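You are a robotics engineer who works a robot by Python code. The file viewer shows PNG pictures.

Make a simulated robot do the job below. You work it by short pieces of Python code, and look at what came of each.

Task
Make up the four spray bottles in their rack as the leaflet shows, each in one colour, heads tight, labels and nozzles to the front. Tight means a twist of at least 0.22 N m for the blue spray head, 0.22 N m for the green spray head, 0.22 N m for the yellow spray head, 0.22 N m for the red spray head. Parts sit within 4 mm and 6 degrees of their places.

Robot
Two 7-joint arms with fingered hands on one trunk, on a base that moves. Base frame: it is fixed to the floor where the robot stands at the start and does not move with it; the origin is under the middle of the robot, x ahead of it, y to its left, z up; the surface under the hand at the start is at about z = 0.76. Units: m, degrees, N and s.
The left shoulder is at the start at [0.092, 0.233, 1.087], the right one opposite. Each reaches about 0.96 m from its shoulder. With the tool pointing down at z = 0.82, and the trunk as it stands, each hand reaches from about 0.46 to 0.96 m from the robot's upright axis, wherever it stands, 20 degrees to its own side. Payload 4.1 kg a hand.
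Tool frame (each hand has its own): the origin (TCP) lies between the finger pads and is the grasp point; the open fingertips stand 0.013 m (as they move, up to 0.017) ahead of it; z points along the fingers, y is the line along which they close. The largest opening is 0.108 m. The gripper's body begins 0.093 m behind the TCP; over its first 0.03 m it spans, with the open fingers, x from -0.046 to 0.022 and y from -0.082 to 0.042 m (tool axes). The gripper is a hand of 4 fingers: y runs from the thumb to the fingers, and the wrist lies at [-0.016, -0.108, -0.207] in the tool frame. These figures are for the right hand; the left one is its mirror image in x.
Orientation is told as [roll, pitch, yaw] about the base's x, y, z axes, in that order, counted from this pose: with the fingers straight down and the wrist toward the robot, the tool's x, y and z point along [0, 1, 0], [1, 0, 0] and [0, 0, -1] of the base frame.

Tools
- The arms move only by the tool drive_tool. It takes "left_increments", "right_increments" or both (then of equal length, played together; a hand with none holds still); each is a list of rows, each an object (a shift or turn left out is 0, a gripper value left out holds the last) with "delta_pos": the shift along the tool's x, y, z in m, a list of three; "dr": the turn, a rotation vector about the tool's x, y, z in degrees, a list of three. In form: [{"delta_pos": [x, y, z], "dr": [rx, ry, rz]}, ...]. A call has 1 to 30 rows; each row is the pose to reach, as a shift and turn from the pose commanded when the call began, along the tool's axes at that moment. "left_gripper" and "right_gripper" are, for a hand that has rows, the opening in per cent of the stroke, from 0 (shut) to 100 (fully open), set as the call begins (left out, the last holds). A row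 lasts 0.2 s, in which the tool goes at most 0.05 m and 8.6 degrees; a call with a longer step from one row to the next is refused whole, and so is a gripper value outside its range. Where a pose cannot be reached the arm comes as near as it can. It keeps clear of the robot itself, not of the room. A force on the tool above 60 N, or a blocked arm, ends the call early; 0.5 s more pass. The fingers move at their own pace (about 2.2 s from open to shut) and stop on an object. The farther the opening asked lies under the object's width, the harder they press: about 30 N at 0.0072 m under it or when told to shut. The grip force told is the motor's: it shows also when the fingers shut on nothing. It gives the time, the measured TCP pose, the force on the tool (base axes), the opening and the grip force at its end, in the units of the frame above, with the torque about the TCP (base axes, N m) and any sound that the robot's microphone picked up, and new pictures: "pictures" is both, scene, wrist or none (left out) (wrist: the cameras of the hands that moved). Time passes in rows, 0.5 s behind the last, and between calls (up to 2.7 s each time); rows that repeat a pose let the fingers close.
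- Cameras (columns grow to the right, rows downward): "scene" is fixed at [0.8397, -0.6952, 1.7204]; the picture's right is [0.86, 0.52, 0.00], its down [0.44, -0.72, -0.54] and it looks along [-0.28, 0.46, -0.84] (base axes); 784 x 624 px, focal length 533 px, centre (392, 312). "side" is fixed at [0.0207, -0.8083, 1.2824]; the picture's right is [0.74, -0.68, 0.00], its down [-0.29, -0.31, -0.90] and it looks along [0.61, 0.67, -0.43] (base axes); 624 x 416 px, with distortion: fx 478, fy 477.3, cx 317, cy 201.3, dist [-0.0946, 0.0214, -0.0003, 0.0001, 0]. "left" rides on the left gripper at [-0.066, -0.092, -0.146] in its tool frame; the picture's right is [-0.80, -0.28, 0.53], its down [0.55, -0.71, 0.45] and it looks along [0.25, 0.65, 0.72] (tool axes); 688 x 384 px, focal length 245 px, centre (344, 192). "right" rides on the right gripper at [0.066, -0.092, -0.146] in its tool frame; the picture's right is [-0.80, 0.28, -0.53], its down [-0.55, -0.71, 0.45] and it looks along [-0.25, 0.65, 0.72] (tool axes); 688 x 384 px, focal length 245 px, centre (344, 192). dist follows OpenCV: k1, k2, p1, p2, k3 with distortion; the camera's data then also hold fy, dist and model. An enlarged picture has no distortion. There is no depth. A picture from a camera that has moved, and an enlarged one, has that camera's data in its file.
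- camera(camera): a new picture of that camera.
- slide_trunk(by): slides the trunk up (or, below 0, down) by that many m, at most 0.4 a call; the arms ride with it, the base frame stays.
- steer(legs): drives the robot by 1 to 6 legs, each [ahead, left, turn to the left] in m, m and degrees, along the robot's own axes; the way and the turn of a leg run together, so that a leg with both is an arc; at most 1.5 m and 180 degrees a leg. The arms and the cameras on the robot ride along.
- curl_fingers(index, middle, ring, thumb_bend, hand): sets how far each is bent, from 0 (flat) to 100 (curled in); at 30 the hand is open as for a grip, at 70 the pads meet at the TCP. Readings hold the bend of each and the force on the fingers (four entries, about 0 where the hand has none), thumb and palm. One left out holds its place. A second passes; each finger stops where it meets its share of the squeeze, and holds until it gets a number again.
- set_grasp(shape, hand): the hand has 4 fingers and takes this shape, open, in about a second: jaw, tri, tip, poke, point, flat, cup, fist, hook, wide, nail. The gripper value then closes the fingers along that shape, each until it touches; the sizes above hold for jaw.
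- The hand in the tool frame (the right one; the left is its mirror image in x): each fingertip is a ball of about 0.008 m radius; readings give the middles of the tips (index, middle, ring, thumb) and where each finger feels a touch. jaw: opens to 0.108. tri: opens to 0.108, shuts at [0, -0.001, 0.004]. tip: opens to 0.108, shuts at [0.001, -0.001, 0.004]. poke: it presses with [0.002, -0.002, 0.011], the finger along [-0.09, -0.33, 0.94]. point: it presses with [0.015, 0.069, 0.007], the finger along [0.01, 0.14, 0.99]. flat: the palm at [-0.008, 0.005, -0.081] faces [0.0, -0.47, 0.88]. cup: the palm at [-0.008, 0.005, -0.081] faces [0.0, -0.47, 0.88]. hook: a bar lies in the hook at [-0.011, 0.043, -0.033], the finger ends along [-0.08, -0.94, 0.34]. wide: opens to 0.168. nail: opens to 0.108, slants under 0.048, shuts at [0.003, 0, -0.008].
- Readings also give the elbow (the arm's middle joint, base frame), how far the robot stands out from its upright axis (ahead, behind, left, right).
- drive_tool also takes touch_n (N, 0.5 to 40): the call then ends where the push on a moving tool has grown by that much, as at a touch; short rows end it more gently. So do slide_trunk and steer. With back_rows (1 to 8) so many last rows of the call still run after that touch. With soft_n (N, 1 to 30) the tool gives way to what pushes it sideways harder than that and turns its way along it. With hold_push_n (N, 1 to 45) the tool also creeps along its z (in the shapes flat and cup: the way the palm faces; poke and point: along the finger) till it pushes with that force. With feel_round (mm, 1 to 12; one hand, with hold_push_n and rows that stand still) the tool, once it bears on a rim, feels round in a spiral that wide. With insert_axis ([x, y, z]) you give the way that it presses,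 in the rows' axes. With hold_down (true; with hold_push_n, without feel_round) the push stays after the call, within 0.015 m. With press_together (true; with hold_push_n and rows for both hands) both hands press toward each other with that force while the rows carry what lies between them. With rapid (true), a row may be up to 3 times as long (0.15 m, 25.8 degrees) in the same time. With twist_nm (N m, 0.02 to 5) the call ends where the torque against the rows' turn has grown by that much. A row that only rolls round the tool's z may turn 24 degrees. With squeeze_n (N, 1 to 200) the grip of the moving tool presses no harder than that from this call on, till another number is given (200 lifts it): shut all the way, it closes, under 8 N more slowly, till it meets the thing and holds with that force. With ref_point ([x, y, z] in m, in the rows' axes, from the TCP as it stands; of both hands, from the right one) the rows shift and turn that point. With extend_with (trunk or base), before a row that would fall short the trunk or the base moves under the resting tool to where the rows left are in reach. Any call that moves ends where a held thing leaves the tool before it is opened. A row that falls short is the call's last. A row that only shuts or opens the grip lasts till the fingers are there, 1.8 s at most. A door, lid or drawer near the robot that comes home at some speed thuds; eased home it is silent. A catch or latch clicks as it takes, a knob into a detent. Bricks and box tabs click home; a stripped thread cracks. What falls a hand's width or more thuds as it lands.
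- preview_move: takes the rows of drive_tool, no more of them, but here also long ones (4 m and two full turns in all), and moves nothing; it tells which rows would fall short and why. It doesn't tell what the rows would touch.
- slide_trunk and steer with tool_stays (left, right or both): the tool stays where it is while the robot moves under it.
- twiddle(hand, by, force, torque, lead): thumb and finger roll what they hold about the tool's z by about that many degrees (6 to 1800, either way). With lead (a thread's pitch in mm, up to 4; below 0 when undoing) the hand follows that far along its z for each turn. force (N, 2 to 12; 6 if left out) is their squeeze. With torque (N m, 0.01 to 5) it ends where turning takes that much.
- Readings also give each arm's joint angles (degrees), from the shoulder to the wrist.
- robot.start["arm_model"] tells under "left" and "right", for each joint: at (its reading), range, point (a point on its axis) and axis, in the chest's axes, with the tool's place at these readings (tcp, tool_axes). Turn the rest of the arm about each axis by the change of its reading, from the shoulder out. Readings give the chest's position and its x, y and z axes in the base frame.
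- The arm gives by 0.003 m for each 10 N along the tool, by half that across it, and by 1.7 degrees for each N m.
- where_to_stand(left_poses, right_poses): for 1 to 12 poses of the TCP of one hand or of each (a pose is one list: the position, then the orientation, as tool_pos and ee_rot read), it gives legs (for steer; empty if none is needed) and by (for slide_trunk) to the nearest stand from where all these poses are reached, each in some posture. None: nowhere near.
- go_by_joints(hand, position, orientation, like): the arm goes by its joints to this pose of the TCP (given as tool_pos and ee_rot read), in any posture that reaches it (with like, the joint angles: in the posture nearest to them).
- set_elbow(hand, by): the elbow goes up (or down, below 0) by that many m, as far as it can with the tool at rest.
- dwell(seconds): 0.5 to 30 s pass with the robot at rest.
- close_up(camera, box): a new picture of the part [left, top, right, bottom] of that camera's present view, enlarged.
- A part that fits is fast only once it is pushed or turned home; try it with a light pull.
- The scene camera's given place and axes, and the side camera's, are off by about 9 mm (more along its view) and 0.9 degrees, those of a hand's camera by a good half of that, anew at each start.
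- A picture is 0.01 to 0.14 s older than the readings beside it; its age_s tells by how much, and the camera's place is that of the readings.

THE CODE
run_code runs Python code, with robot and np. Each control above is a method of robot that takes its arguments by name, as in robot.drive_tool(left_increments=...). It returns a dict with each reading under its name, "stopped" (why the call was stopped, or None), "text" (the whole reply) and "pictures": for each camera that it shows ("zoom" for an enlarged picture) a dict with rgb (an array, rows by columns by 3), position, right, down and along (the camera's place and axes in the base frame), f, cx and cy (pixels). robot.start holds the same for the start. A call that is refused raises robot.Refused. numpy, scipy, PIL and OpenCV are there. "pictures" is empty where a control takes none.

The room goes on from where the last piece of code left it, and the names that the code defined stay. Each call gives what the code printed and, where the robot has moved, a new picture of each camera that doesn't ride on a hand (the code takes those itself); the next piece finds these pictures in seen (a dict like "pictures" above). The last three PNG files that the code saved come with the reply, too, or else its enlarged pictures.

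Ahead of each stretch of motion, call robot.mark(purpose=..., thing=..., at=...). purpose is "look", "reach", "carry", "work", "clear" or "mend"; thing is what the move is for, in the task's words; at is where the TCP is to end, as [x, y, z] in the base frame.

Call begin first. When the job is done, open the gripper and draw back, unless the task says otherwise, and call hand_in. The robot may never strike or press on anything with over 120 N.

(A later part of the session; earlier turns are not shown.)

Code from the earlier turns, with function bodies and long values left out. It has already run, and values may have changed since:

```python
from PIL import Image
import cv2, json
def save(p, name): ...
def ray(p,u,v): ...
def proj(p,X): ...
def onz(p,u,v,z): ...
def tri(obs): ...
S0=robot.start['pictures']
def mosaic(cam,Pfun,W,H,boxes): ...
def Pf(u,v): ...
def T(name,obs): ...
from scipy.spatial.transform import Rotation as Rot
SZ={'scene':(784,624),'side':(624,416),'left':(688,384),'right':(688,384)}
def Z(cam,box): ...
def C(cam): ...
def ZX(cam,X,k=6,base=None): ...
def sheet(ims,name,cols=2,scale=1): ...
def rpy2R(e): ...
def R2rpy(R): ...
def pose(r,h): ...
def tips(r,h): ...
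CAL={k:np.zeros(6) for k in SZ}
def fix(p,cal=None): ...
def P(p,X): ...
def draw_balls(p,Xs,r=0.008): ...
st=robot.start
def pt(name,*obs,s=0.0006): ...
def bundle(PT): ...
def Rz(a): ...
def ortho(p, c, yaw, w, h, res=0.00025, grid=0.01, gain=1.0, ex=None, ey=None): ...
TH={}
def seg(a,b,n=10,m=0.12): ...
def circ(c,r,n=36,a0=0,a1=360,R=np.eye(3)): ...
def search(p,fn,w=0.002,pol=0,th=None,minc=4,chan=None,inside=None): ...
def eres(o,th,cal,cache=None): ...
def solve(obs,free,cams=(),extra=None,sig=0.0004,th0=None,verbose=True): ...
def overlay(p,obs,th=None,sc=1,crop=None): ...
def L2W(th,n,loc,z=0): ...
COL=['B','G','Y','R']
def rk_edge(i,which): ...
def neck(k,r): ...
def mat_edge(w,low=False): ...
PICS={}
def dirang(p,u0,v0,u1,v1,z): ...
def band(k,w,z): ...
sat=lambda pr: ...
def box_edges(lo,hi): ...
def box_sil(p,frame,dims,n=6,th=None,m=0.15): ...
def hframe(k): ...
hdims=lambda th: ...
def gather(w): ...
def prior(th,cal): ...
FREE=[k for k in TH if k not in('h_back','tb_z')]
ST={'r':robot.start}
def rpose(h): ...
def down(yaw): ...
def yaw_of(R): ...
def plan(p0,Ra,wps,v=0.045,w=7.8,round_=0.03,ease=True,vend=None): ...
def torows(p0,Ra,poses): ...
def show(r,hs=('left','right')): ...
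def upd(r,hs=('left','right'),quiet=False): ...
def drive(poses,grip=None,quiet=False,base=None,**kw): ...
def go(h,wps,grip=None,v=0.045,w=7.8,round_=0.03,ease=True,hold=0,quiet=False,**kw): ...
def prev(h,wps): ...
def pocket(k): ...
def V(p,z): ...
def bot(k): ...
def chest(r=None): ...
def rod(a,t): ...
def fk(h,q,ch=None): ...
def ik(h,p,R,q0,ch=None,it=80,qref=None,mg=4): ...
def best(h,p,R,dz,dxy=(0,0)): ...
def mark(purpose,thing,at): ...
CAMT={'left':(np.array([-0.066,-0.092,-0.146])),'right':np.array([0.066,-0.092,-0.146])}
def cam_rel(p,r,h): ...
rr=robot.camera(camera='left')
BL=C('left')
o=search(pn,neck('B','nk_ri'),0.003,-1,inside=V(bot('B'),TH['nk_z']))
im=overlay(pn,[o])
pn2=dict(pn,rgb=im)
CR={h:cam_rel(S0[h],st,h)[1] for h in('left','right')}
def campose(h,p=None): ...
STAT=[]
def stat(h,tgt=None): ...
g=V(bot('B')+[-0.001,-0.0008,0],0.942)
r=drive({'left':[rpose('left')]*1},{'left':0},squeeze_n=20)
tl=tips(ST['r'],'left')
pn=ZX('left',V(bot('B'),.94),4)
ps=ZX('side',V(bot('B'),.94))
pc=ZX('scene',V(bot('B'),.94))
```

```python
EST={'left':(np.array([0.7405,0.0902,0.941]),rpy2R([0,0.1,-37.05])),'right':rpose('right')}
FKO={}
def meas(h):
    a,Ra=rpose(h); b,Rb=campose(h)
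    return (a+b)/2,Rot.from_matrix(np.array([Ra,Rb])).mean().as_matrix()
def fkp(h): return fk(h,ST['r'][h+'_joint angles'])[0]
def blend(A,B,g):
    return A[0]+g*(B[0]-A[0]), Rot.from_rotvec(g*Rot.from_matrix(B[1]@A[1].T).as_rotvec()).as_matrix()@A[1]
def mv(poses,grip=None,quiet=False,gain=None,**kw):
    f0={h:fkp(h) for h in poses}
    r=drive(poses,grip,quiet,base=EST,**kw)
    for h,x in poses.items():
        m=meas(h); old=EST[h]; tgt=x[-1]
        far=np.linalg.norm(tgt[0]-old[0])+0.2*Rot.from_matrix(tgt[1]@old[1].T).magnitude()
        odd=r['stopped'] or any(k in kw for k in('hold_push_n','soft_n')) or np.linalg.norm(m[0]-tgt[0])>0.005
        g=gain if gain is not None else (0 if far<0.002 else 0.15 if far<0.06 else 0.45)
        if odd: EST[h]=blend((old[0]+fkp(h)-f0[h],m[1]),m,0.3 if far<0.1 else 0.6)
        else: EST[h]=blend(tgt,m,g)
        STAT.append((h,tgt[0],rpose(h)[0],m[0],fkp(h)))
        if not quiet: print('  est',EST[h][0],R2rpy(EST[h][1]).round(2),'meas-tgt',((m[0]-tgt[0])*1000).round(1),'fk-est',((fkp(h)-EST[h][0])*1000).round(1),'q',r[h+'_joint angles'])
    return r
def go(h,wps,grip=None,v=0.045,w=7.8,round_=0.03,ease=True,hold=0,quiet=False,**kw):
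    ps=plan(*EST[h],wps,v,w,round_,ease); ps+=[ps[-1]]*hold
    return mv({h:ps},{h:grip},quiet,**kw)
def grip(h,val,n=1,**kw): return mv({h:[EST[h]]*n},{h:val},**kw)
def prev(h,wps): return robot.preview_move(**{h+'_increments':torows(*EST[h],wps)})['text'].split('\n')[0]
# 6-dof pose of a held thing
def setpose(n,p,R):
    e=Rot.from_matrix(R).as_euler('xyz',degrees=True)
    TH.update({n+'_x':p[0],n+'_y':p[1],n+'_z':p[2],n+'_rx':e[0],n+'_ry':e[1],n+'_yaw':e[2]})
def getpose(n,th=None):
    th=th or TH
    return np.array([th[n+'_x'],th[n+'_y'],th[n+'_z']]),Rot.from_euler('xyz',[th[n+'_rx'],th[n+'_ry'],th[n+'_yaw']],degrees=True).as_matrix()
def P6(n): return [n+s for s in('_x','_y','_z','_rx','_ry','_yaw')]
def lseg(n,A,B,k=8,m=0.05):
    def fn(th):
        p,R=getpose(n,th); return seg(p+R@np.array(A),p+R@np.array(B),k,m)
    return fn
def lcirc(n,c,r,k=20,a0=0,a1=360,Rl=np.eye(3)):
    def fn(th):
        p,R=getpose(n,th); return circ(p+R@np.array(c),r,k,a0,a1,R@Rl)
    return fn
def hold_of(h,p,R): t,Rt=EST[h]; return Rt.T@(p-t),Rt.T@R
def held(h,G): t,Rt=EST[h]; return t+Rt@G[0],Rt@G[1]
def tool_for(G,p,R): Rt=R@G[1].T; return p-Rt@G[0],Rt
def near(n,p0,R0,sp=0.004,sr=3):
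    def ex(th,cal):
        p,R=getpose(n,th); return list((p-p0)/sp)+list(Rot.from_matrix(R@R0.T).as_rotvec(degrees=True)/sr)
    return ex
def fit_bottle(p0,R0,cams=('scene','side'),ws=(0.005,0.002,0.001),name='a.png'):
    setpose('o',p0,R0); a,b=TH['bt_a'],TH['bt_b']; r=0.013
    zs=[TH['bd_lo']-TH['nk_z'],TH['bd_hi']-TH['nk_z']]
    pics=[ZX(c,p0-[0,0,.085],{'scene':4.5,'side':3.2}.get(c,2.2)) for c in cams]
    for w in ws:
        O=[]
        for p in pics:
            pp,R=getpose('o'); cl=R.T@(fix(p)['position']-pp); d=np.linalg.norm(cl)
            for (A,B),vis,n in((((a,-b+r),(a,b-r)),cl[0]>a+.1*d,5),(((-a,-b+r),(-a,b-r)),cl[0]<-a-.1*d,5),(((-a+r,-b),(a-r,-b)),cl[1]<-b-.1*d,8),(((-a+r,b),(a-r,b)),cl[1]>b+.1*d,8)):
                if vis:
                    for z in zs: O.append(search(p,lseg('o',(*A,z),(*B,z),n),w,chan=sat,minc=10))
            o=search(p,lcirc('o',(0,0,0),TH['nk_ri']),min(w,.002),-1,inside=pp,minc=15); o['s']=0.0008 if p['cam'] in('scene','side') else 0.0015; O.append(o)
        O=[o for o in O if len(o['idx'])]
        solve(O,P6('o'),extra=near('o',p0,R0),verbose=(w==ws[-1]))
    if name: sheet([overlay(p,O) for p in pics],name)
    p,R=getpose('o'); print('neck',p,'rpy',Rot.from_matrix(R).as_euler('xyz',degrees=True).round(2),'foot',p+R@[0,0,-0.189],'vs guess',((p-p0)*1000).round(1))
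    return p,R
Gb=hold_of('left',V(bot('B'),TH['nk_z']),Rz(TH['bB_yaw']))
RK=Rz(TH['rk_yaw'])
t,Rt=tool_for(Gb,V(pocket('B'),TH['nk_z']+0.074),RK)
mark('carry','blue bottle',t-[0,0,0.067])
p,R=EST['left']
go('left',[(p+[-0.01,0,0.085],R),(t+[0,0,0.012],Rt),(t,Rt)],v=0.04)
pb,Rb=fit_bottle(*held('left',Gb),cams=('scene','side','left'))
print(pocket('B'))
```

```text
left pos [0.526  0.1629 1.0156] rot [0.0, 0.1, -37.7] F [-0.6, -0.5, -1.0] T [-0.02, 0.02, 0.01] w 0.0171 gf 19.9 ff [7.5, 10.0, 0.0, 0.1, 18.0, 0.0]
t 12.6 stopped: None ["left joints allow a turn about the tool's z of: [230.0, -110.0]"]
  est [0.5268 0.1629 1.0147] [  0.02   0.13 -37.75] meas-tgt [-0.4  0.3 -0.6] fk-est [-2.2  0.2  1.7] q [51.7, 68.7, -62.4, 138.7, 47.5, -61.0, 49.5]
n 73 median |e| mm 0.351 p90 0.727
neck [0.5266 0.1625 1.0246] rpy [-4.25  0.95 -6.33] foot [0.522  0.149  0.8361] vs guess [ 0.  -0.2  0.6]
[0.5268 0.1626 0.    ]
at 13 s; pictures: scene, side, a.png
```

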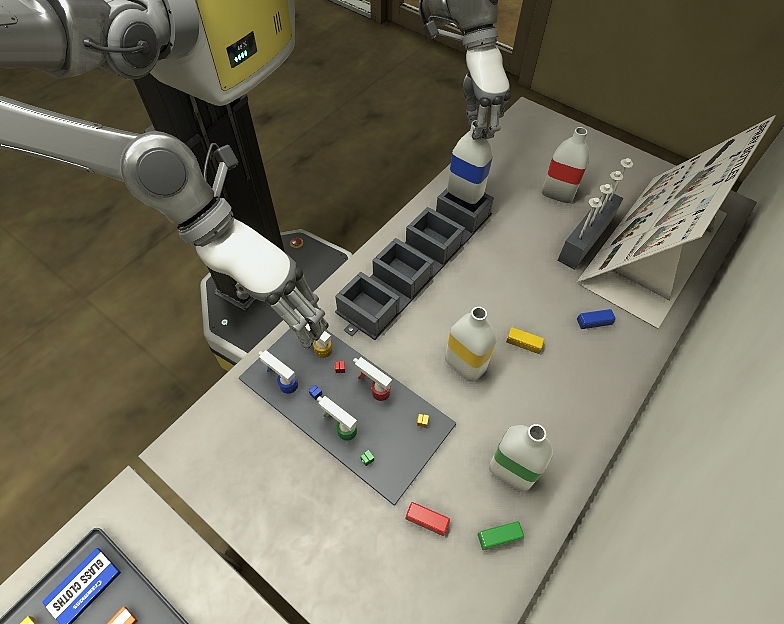

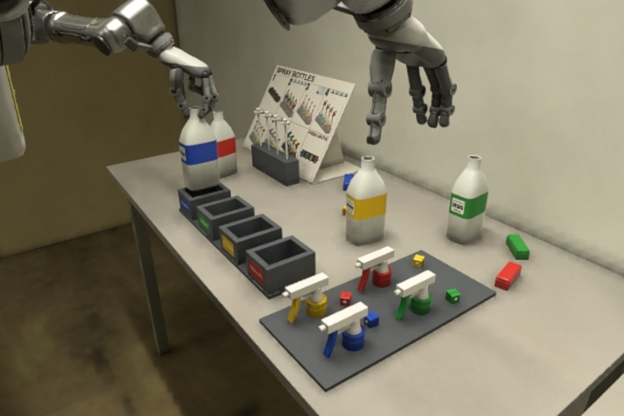

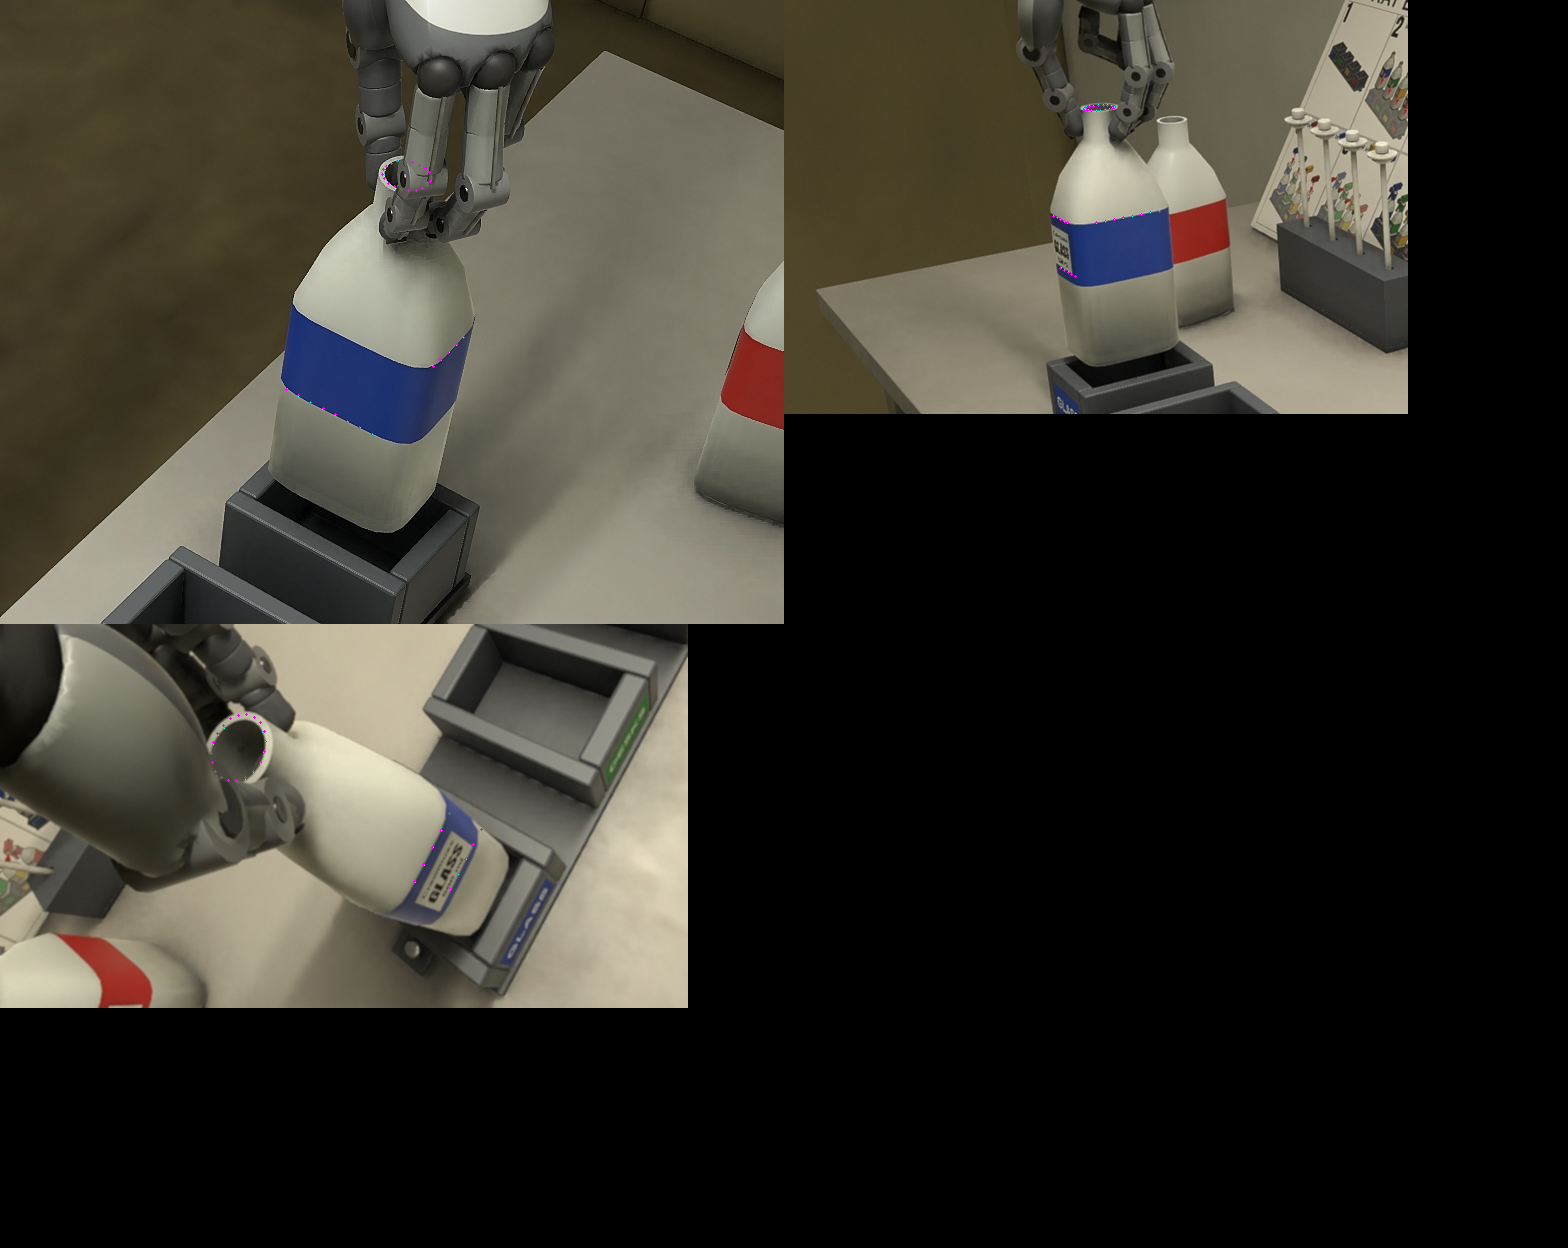

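```python
def sheet(ims,name,cols=2,scale=1):
    ims=[i['rgb'] if isinstance(i,dict) else i for i in ims]
    if scale!=1: ims=[cv2.resize(i,None,fx=scale,fy=scale,interpolation=cv2.INTER_AREA if scale<1 else cv2.INTER_CUBIC) for i in ims]
    rows=[ims[i:i+cols] for i in range(0,len(ims),cols)]
    W=max(sum(i.shape[1] for i in r) for r in rows); H=sum(max(i.shape[0] for i in r) for r in rows)
    o=np.zeros((H,W,3),np.uint8); y=0
    for r in rows:
        x=0
        for i in r: o[y:y+i.shape[0],x:x+i.shape[1]]=i; x+=i.shape[1]
        y+=max(i.shape[0] for i in r)
    Image.fromarray(o).save(name)
pb,Rb=fit_bottle(*held('left',Gb),cams=('scene','side'),ws=(0.008,0.005,0.003,0.002,0.001))
```

```text
n 58 median |e| mm 0.285 p90 0.917
neck [0.5265 0.1631 1.0243] rpy [-4.55 -0.16 -7.17] foot [0.5251 0.1481 0.8359] vs guess [-0.1  0.3  0.4]
at 13 s; pictures: a.png
```

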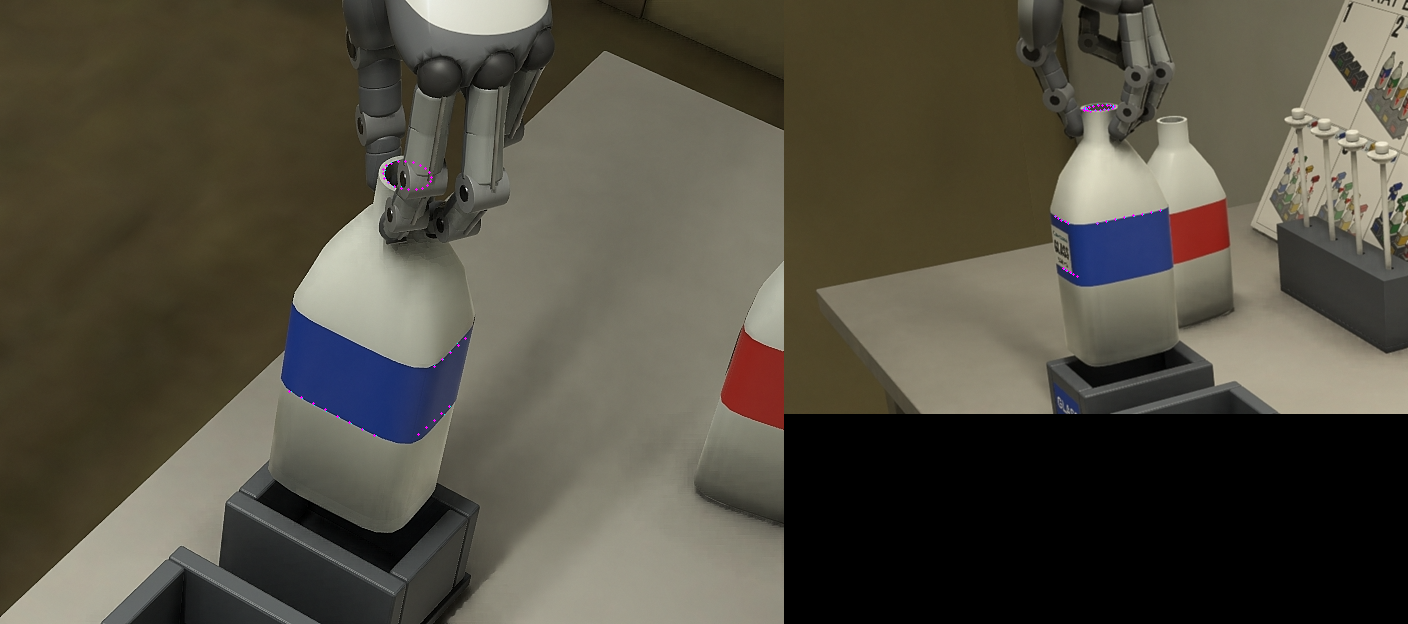

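```python
def fit_bottle(p0,R0,cams=('scene','side'),ws=(0.008,0.005,0.003,0.002,0.001),name='a.png',sr=6):
    setpose('o',p0,R0); a,b=TH['bt_a'],TH['bt_b']; r=0.013
    zs=[TH['bd_lo']-TH['nk_z'],TH['bd_hi']-TH['nk_z']]
    pics=[ZX(c,p0-[0,0,.085],{'scene':4.5,'side':3.2}.get(c,2.2)) for c in cams]
    for w in ws:
        O=[]
        for p in pics:
            pp,R=getpose('o'); cl=R.T@(fix(p)['position']-pp); d=np.linalg.norm(cl)
            for (A,B),vis,n in((((a,-b+r),(a,b-r)),cl[0]>a+.1*d,5),(((-a,-b+r),(-a,b-r)),cl[0]<-a-.1*d,5),(((-a+r,-b),(a-r,-b)),cl[1]<-b-.1*d,8),(((-a+r,b),(a-r,b)),cl[1]>b+.1*d,8)):
                if vis:
                    for z in zs: O.append(search(p,lseg('o',(*A,z),(*B,z),n),w,1,chan=sat,minc=6,inside=pp+R@[(A[0]+B[0])/2,(A[1]+B[1])/2,np.mean(zs)]))
            o=search(p,lcirc('o',(0,0,0),TH['nk_ri']),min(w,.002),-1,inside=pp,minc=15); o['s']=0.0008 if p['cam'] in('scene','side') else 0.0015; O.append(o)
        solve([o for o in O if len(o['idx'])],P6('o'),extra=near('o',p0,R0,sr=sr),verbose=(w==ws[-1]))
    if name: sheet([overlay(p,O,crop=70) for p in pics],name,cols=3,scale=1.5)
    p,R=getpose('o'); print('neck',p,'rpy',Rot.from_matrix(R).as_euler('xyz',degrees=True).round(2),'foot',p+R@[0,0,-0.189],'vs guess',((p-p0)*1000).round(1))
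    return p,R
pb,Rb=fit_bottle(*held('left',Gb),cams=('scene','side','left'))
```

```text
n 74 median |e| mm 0.281 p90 0.844
neck [0.5266 0.1632 1.0243] rpy [-4.56  0.83 -5.78] foot [0.5224 0.1485 0.8359] vs guess [0.  0.4 0.3]
at 13 s; pictures: a.png
```

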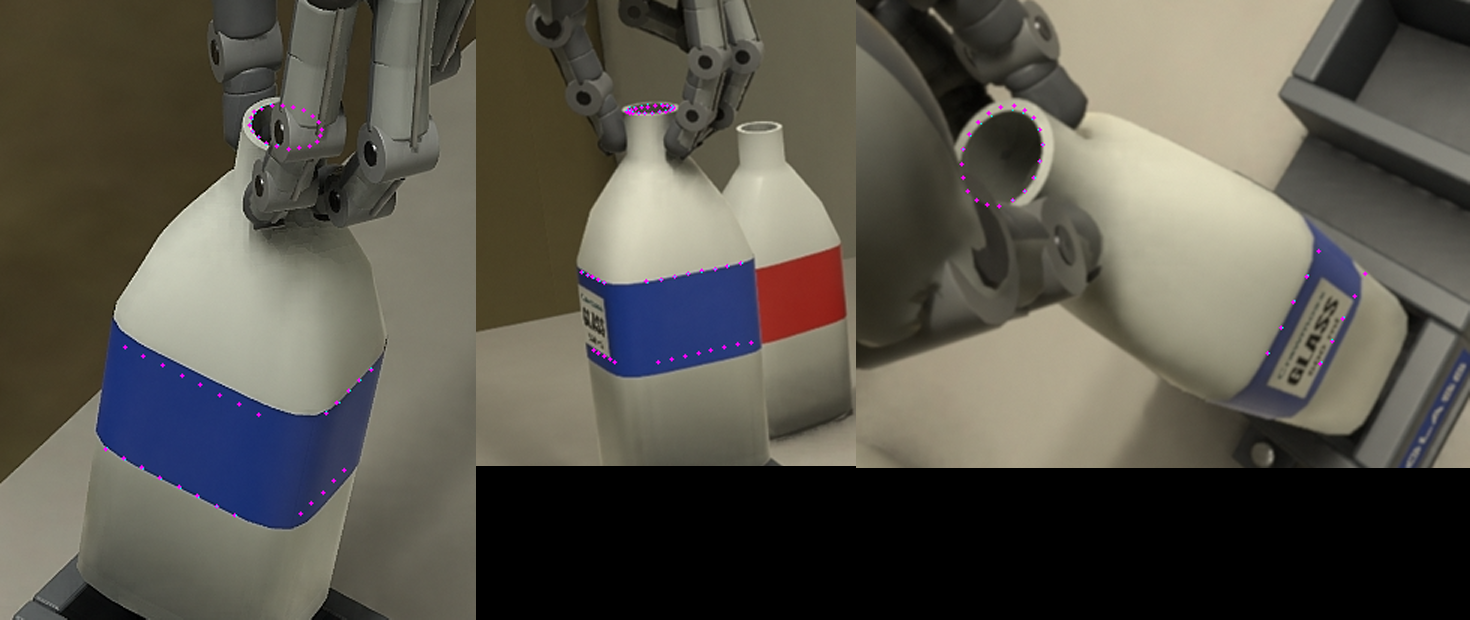

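```python
TH.update(bd_lo=0.8285,bd_hi=0.8745,bt_a=0.040,bt_b=0.028)
_gather=gather
def gather(w):
    O=[o for o in _gather(w) if 'band' not in o['fn'].__qualname__]
    for key,p in PICS.items():
        if key[1]!='b': continue
        k=key[2]; cam=key[0]; cl=Rz(TH['b'+k+'_yaw']).T@(fix(p)['position']-L2W(TH,'b'+k,(0,0,0),.85))
        for wv,vis in(('B',cl[0]>.14),('F',cl[0]<-.14),('R',cl[1]<-.1),('L',cl[1]>.1)):
            if vis and not(cam=='scene' and k=='R'):
                mid=(band(k,wv,'bd_lo')(TH)[0].mean(0)+band(k,wv,'bd_hi')(TH)[0].mean(0))/2
                for z in('bd_lo','bd_hi'): O.append(search(p,band(k,wv,z),w,1,chan=sat,minc=6,inside=mid))
    return O
FREE=[k for k in FREE if k not in('nk_ro','mat_b')]
BF=['bd_lo','bd_hi','bt_a','bt_b']+['b'+k+'_yaw' for k in COL]
for w in(0.006,0.003):
    O0=[o for o in gather(w) if len(o['idx'])]; solve(O0,BF)
for w in(0.002,0.001):
    O0=gather(w); s=solve([o for o in O0 if len(o['idx'])],FREE,list(SZ),prior,sig=0.0005)
print({k:round(float(TH[k]),4) for k in FREE})
for c in CAL: print(c,CAL[c][:3]*1000,np.degrees(CAL[c][3:]))
sheet([overlay(p,O0,crop=25) for k,p in PICS.items() if k[1]=='b' and any(o['p'] is p for o in O0)],'a.png',cols=5,scale=1.2)
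sheet([overlay(p,O0,crop=25) for k,p in PICS.items() if k[1]=='rk' and k[2] in(0,3) and any(o['p'] is p for o in O0)],'b.png',cols=3,scale=1.2)
```

```text
n 1140 median |e| mm 0.123 p90 0.548
n 1121 median |e| mm 0.117 p90 0.470
n 1117 median |e| mm 0.093 p90 0.394
n 1110 median |e| mm 0.085 p90 0.368
{'rk_x': 0.5045, 'rk_y': -0.0156, 'rk_yaw': -7.2487, 'rk_z': 0.823, 'rk_p': 0.1198, 'rk_a': 0.042, 'rk_b': 0.0301, 'rk_t': 0.0097, 'bB_x': 0.7403, 'bB_y': 0.0903, 'bG_x': 0.8834, 'bG_y': -0.3444, 'bY_x': 0.7155, 'bY_y': -0.1965, 'bR_x': 0.6986, 'bR_y': 0.3546, 'nk_z': 0.9505, 'nk_ri': 0.0109, 'mat_x': 0.5529, 'mat_y': -0.3878, 'mat_yaw': -7.2987, 'mat_a': 0.1945, 'mat_z': 0.7682, 'bB_yaw': -5.9689, 'bG_yaw': -2.0955, 'bY_yaw': -14.6137, 'bR_yaw': 5.0981, 'bt_a': 0.0401, 'bt_b': 0.028, 'bd_lo': 0.827, 'bd_hi': 0.8742, 'h_front': 0.0583, 'h_w': 0.0084, 'h_top': 0.8367, 'h_h': 0.0159, 'hB_x': 0.4468, 'hB_y': -0.4205, 'hB_yaw': -7.0984, 'hG_x': 0.5951, 'hG_y': -0.4395, 'hG_yaw': -7.3293, 'hY_x': 0.4594, 'hY_y': -0.3209, 'hY_yaw': -7.3352, 'hR_x': 0.6078, 'hR_y': -0.34, 'hR_yaw': -7.3695}
scene [-6.84    6.1942 -0.5583] [ 0.5515  0.565  -0.0722]
side [-4.6625  1.4317 -7.1166] [ 0.3571 -0.0827  0.2974]
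left [-0.0066  1.6274 -0.2956] [-0.1119 -0.3496  0.4277]
right [ 0.615  -1.2732 11.209 ] [ 0.2914  0.0237 -0.3982]
at 13 s; pictures: a.png, b.png
```

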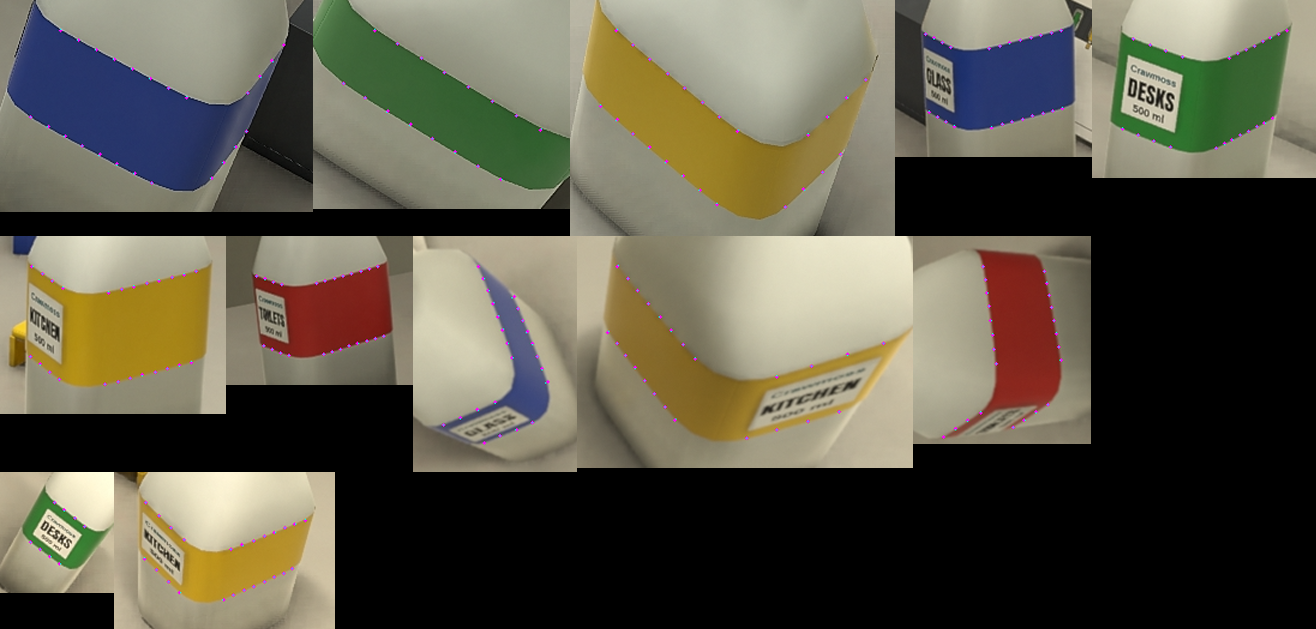

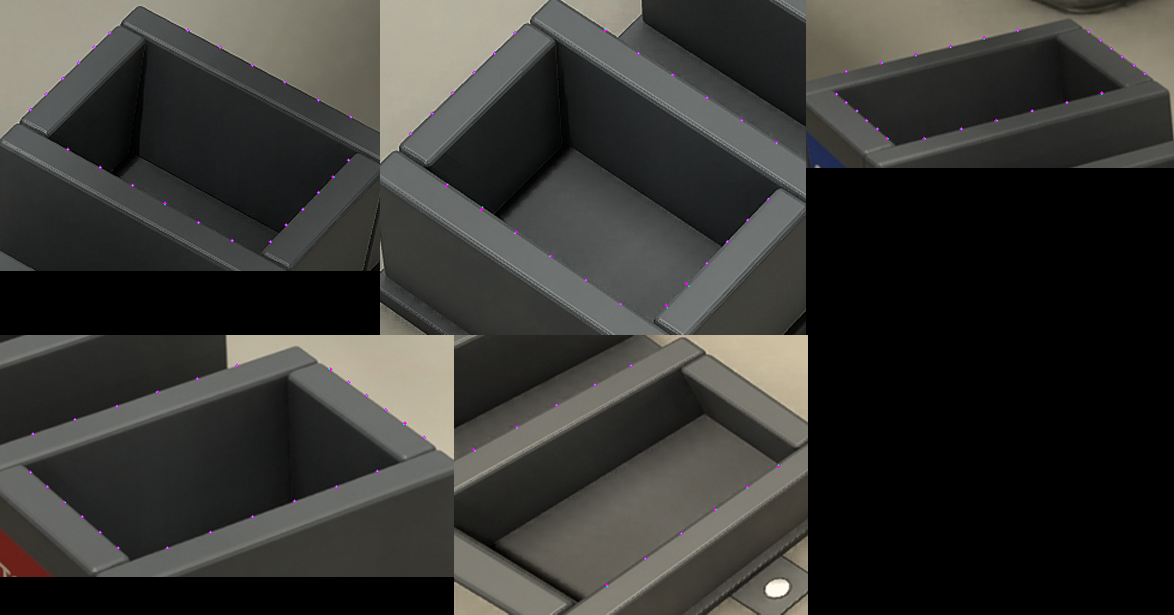

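```python
RK=Rz(TH['rk_yaw'])
pb,Rb=fit_bottle(*held('left',Gb),cams=('scene','side'),name=None)
pb,Rb=fit_bottle(*held('left',Gb),cams=('scene','side','left'))
print(pocket('B'))
```

```text
n 78 median |e| mm 0.168 p90 0.435
neck [0.5271 0.1632 1.0249] rpy [-0.22  0.86 -4.8 ] foot [0.5242 0.1627 0.836 ] vs guess [0.5 0.5 0.9]
n 102 median |e| mm 0.264 p90 0.741
neck [0.5269 0.1637 1.0247] rpy [-0.41  0.96 -4.65] foot [0.5237 0.1626 0.8358] vs guess [0.3 0.9 0.8]
[0.5272 0.1626 0.    ]
at 13 s; pictures: a.png
```

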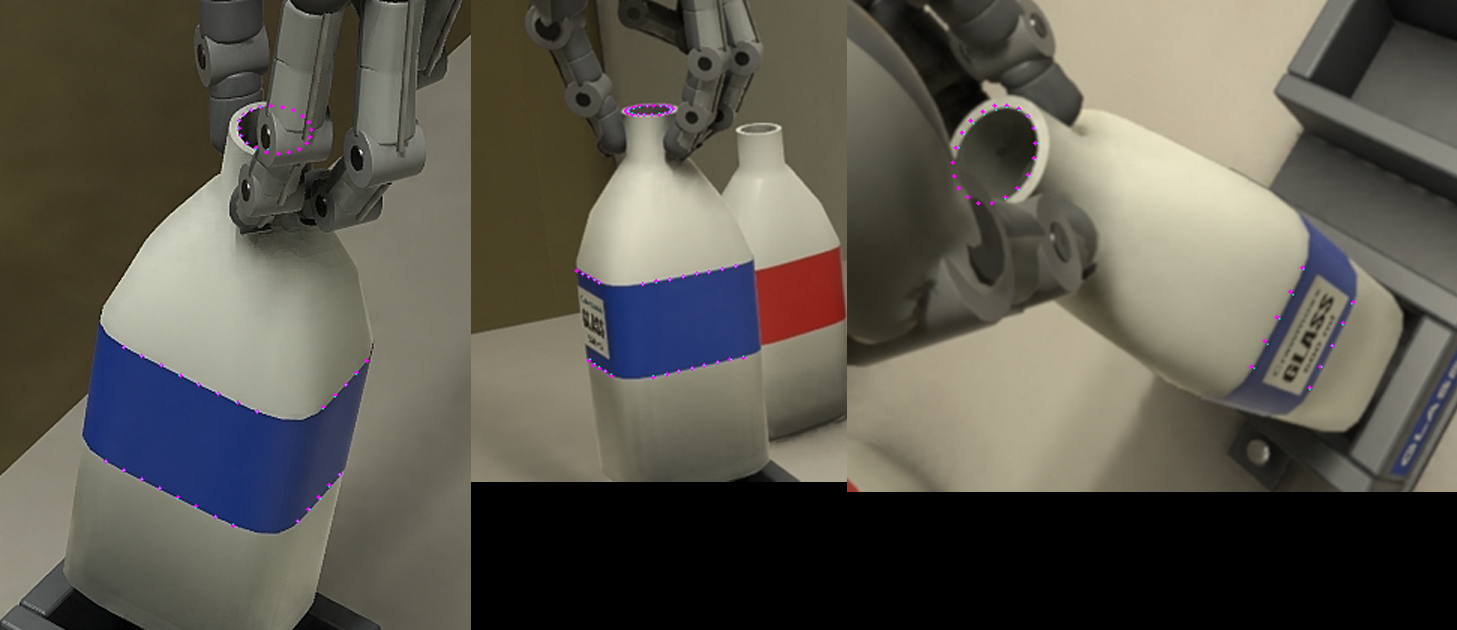

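```python
def insert_bottle(h,k,pb,Rb,zend=0.953):
    G=hold_of(h,pb,Rb); z0=pb[2]
    zs=[z0-0.004,z0-0.008]+list(np.arange(z0-0.016,zend,-0.01))+[zend]
    ps=[tool_for(G,V(pocket(k),z),RK) for z in zs]
    r=mv({h:ps},touch_n=5)
    print('neck at',held(h,G)[0]); return G
Gb=insert_bottle('left','B',pb,Rb)
pb,Rb=fit_bottle(*held('left',Gb),cams=('scene','side'),name=None)
```

```text
left pos [0.5269 0.1618 0.949 ] rot [0.9, -0.5, -40.1] F [0.6, 0.1, 0.8] T [0.02, 0.0, 0.0] w 0.0164 gf 20.0 ff [7.5, 10.9, 0.1, 0.1, 18.2, 0.0]
t 16.2 stopped: stopped in row 9 (left hand): the force on the tool changed by as much as was asked; the commanded pose now lies on the row's line, as far along as the tool got ["left joints allow a turn about the tool's z of: [230.0, -70.0]", "stopped in row 9 (left hand): the force on the tool changed by as much as was asked; the commanded pose now lies on the row's line, as far along as the tool got"]
  est [0.5275 0.1618 0.9488] [  0.99  -0.43 -40.13] meas-tgt [-0.4  0.   5.7] fk-est [-1.8  0.2  1.7] q [44.3, 64.7, -65.4, 134.2, 37.4, -56.9, 46.1]
neck at [0.5275 0.1626 0.9588]
n 78 median |e| mm 0.163 p90 0.426
neck [0.5266 0.162  0.9587] rpy [ 0.3  -0.12 -8.09] foot [0.5271 0.1629 0.7698] vs guess [-0.9 -0.7 -0.1]
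at 16 s; pictures: scene, side, 146_zoom.png, 147_zoom.png
```

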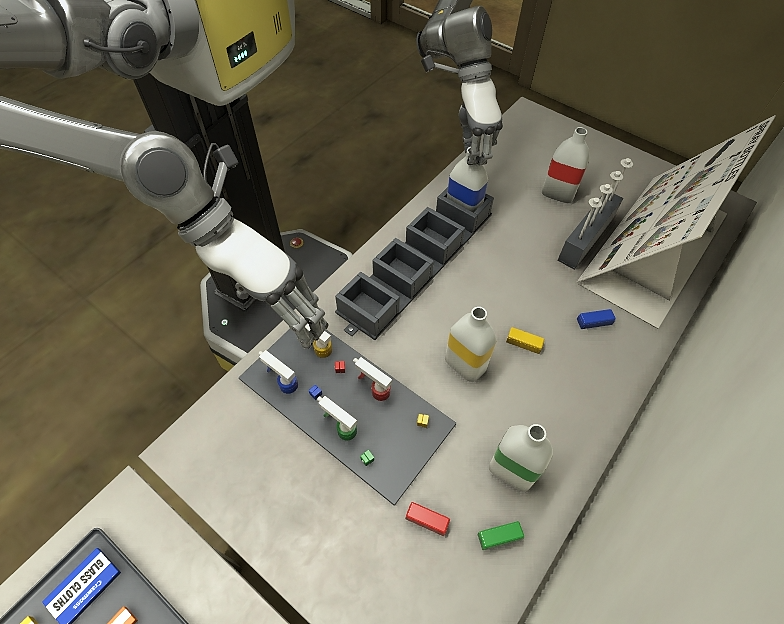

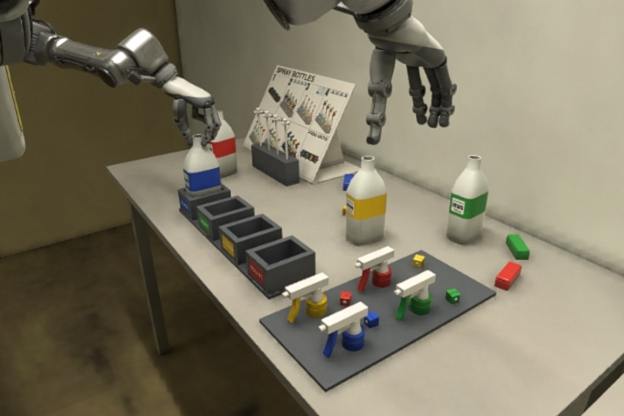

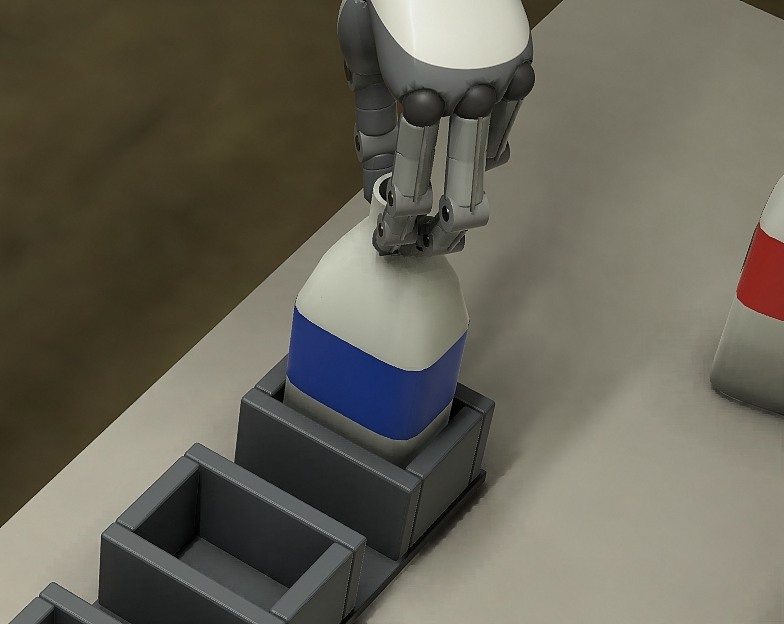

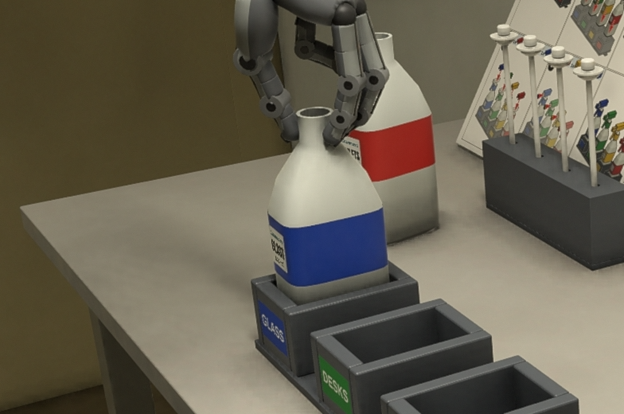

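```python
def leave(h,wps,grip,wait=2,**kw):
    ps=[EST[h]]*wait+plan(*EST[h],wps,kw.pop('v',0.045),kw.pop('w',7.8),kw.pop('round_',0.03))
    return mv({h:ps},{h:grip},**kw)
p,R=EST['left']; g=V(bot('R'),0.942)
mark('reach','red bottle',g)
leave('left',[(p+[0,0,0.06],R),(g+[0,0,0.06],down(-30)),(g,down(-30))],48,round_=0.025)
pn=ZX('left',g,4); o=search(pn,neck('R','nk_ri'),0.003,-1,inside=V(bot('R'),TH['nk_z']))
sheet([overlay(pn,[o]),ZX('side',g)],'a.png')
```

```text
left pos [0.6984 0.3517 0.9388] rot [0.1, -0.1, -30.2] F [-0.1, 0.2, -0.7] T [0.01, -0.03, 0.0] w 0.0517 gf 0.0 ff [0.0, 0.1, 0.0, 0.0, 0.0, 0.0]
t 21.2 stopped: None ["left joints allow a turn about the tool's z of: [100.0, -170.0]"]
  est [0.6986 0.3536 0.9407] [  0.06   0.   -30.11] meas-tgt [ 0.1 -2.4 -3. ] fk-est [-1.9 -0.2  2.1] q [51.1, 68.7, -62.6, 97.8, 71.2, -41.0, 13.6]
at 21 s; pictures: scene, side, a.png
```

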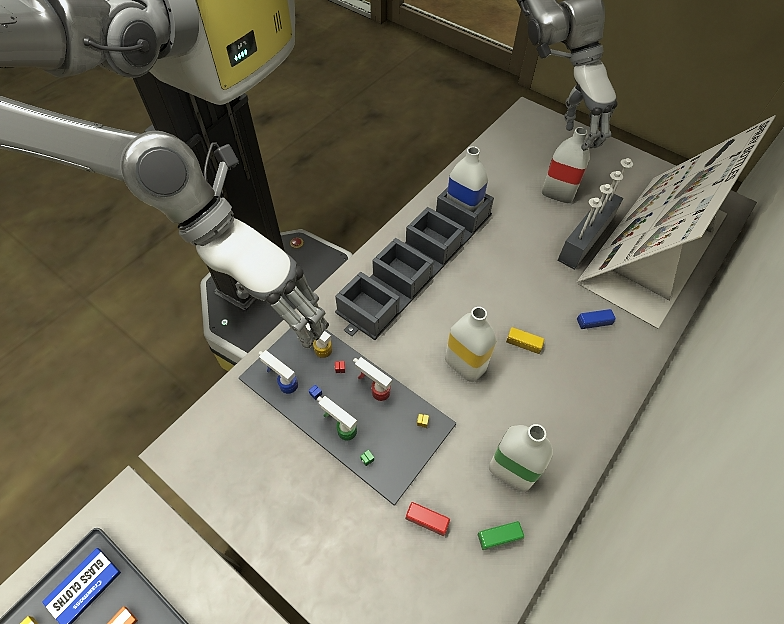

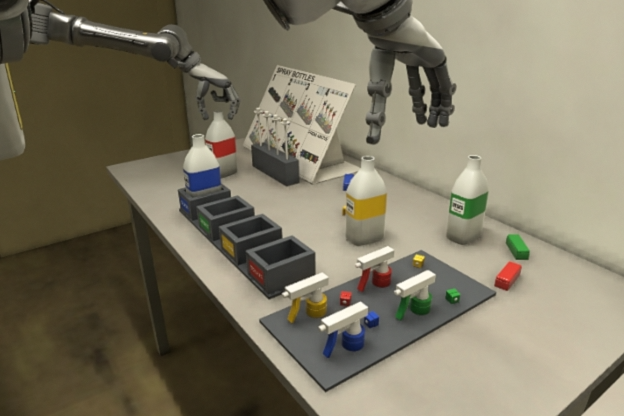

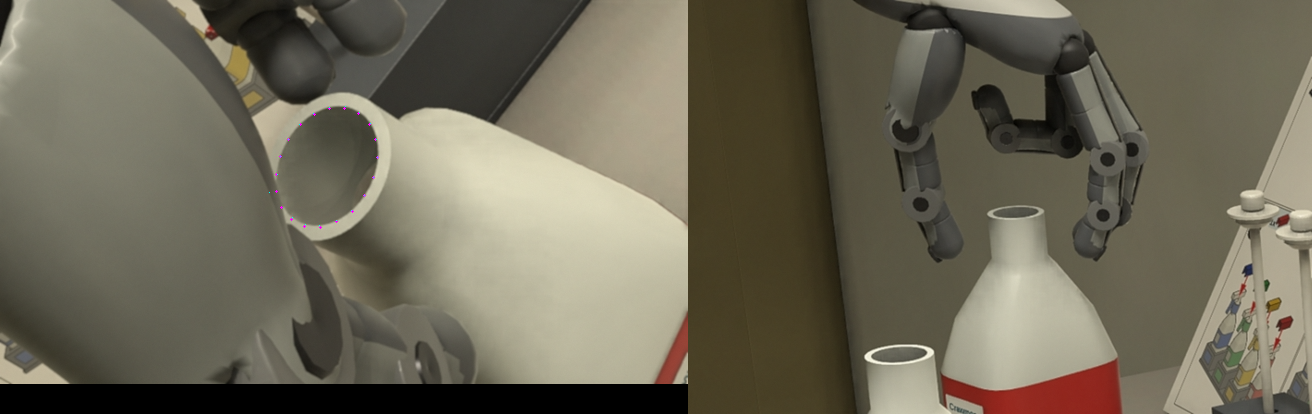

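```python
grip('left',0,squeeze_n=20)
Gb=hold_of('left',V(bot('R'),TH['nk_z']),Rz(TH['bR_yaw']))
t,Rt=tool_for(Gb,V(pocket('R'),TH['nk_z']+0.074),RK)
mark('carry','red bottle',t-[0,0,0.066])
p,R=EST['left']
go('left',[(p+[-0.01,-0.02,0.06],R),(np.array([0.655,0.10,1.03]),down(-35)),(t+[0,0,0.014],Rt),(t,Rt)])
pb,Rb=fit_bottle(*held('left',Gb),cams=('scene','side'))
print(pocket('R'))
```

```text
left pos [0.6985 0.3516 0.9389] rot [0.0, -0.1, -30.2] F [0.4, 0.0, -0.3] T [-0.01, 0.01, 0.01] w 0.018 gf 8.6 ff [1.0, 0.1, 0.0, 0.0, 0.6, 0.0]
t 23.1 stopped: None ["left joints allow a turn about the tool's z of: [100.0, -170.0]"]
  est [0.6986 0.3536 0.9407] [  0.06   0.   -30.11] meas-tgt [ 0.1 -1.4 -1.5] fk-est [-1.5 -0.7  3.1] q [51.2, 68.7, -62.6, 97.8, 71.3, -41.0, 13.6]
left pos [ 0.4818 -0.1966  1.0169] rot [0.0, -0.2, -42.6] F [-0.1, 0.8, 0.4] T [0.0, -0.01, 0.01] w 0.0164 gf 14.4 ff [5.3, 7.6, 0.0, 0.0, 12.2, 0.0]
t 27.8 stopped: None ["left joints allow a turn about the tool's z of: [230.0, -100.0]"]
  est [ 0.4817 -0.1954  1.0152] [  0.04  -0.06 -42.54] meas-tgt [ 0.2 -1.   1.1] fk-est [-4.3  0.9  2.9] q [72.0, 15.3, -75.6, 116.4, 37.6, -82.2, 70.7]
n 74 median |e| mm 0.124 p90 0.280
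neck [ 0.4822 -0.1905  1.0266] rpy [ -1.79   1.2  -10.74] foot [ 0.4772 -0.1955  0.8377] vs guess [0.3 3.9 1.6]
[ 0.4818 -0.1939  0.    ]
at 28 s; pictures: scene, side, a.png
```

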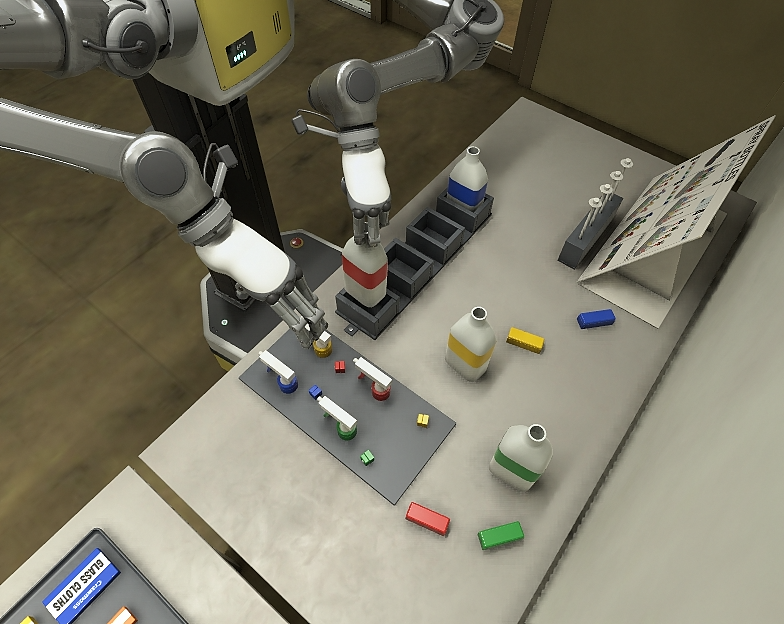

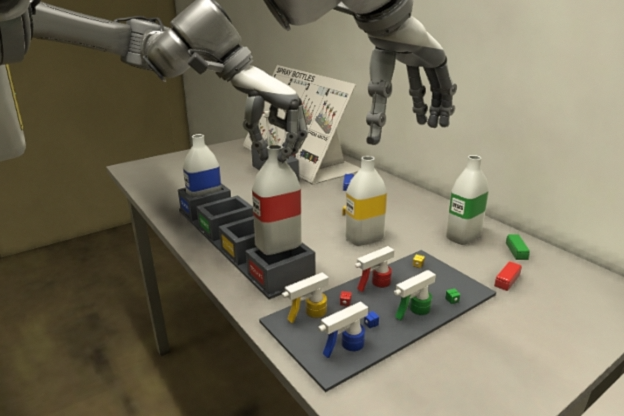

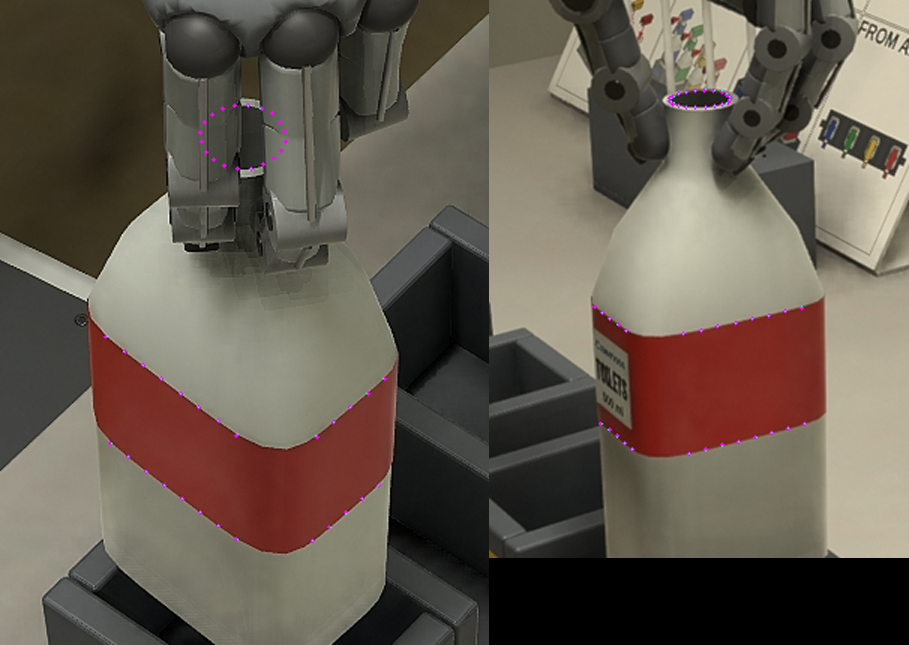

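```python
Gb=insert_bottle('left','R',pb,Rb)
pb,Rb=fit_bottle(*held('left',Gb),cams=('scene','side'))
```

```text
left pos [ 0.4828 -0.1991  0.9466] rot [2.0, -0.1, -38.9] F [0.4, -0.5, 1.0] T [-0.04, -0.02, 0.02] w 0.0164 gf 17.6 ff [6.0, 9.7, 0.1, 0.0, 15.2, 0.1]
t 31.6 stopped: stopped in row 9 (left hand): the force on the tool changed by as much as was asked; the commanded pose now lies on the row's line, as far along as the tool got ["left joints allow a turn about the tool's z of: [230.0, -100.0]", "stopped in row 9 (left hand): the force on the tool changed by as much as was asked; the commanded pose now lies on the row's line, as far along as the tool got"]
  est [ 0.4834 -0.198   0.9468] [  2.07  -0.02 -38.92] meas-tgt [0.1 0.5 5.3] fk-est [-3.7  0.9  2.9] q [67.7, 12.4, -82.4, 111.2, 29.3, -81.1, 74.3]
neck at [ 0.4833 -0.1934  0.9583]
n 73 median |e| mm 0.133 p90 0.307
neck [ 0.4827 -0.1932  0.9587] rpy [-0.3   0.18 -5.52] foot [ 0.482  -0.1941  0.7697] vs guess [-0.6  0.2  0.3]
at 32 s; pictures: scene, side, a.png
```

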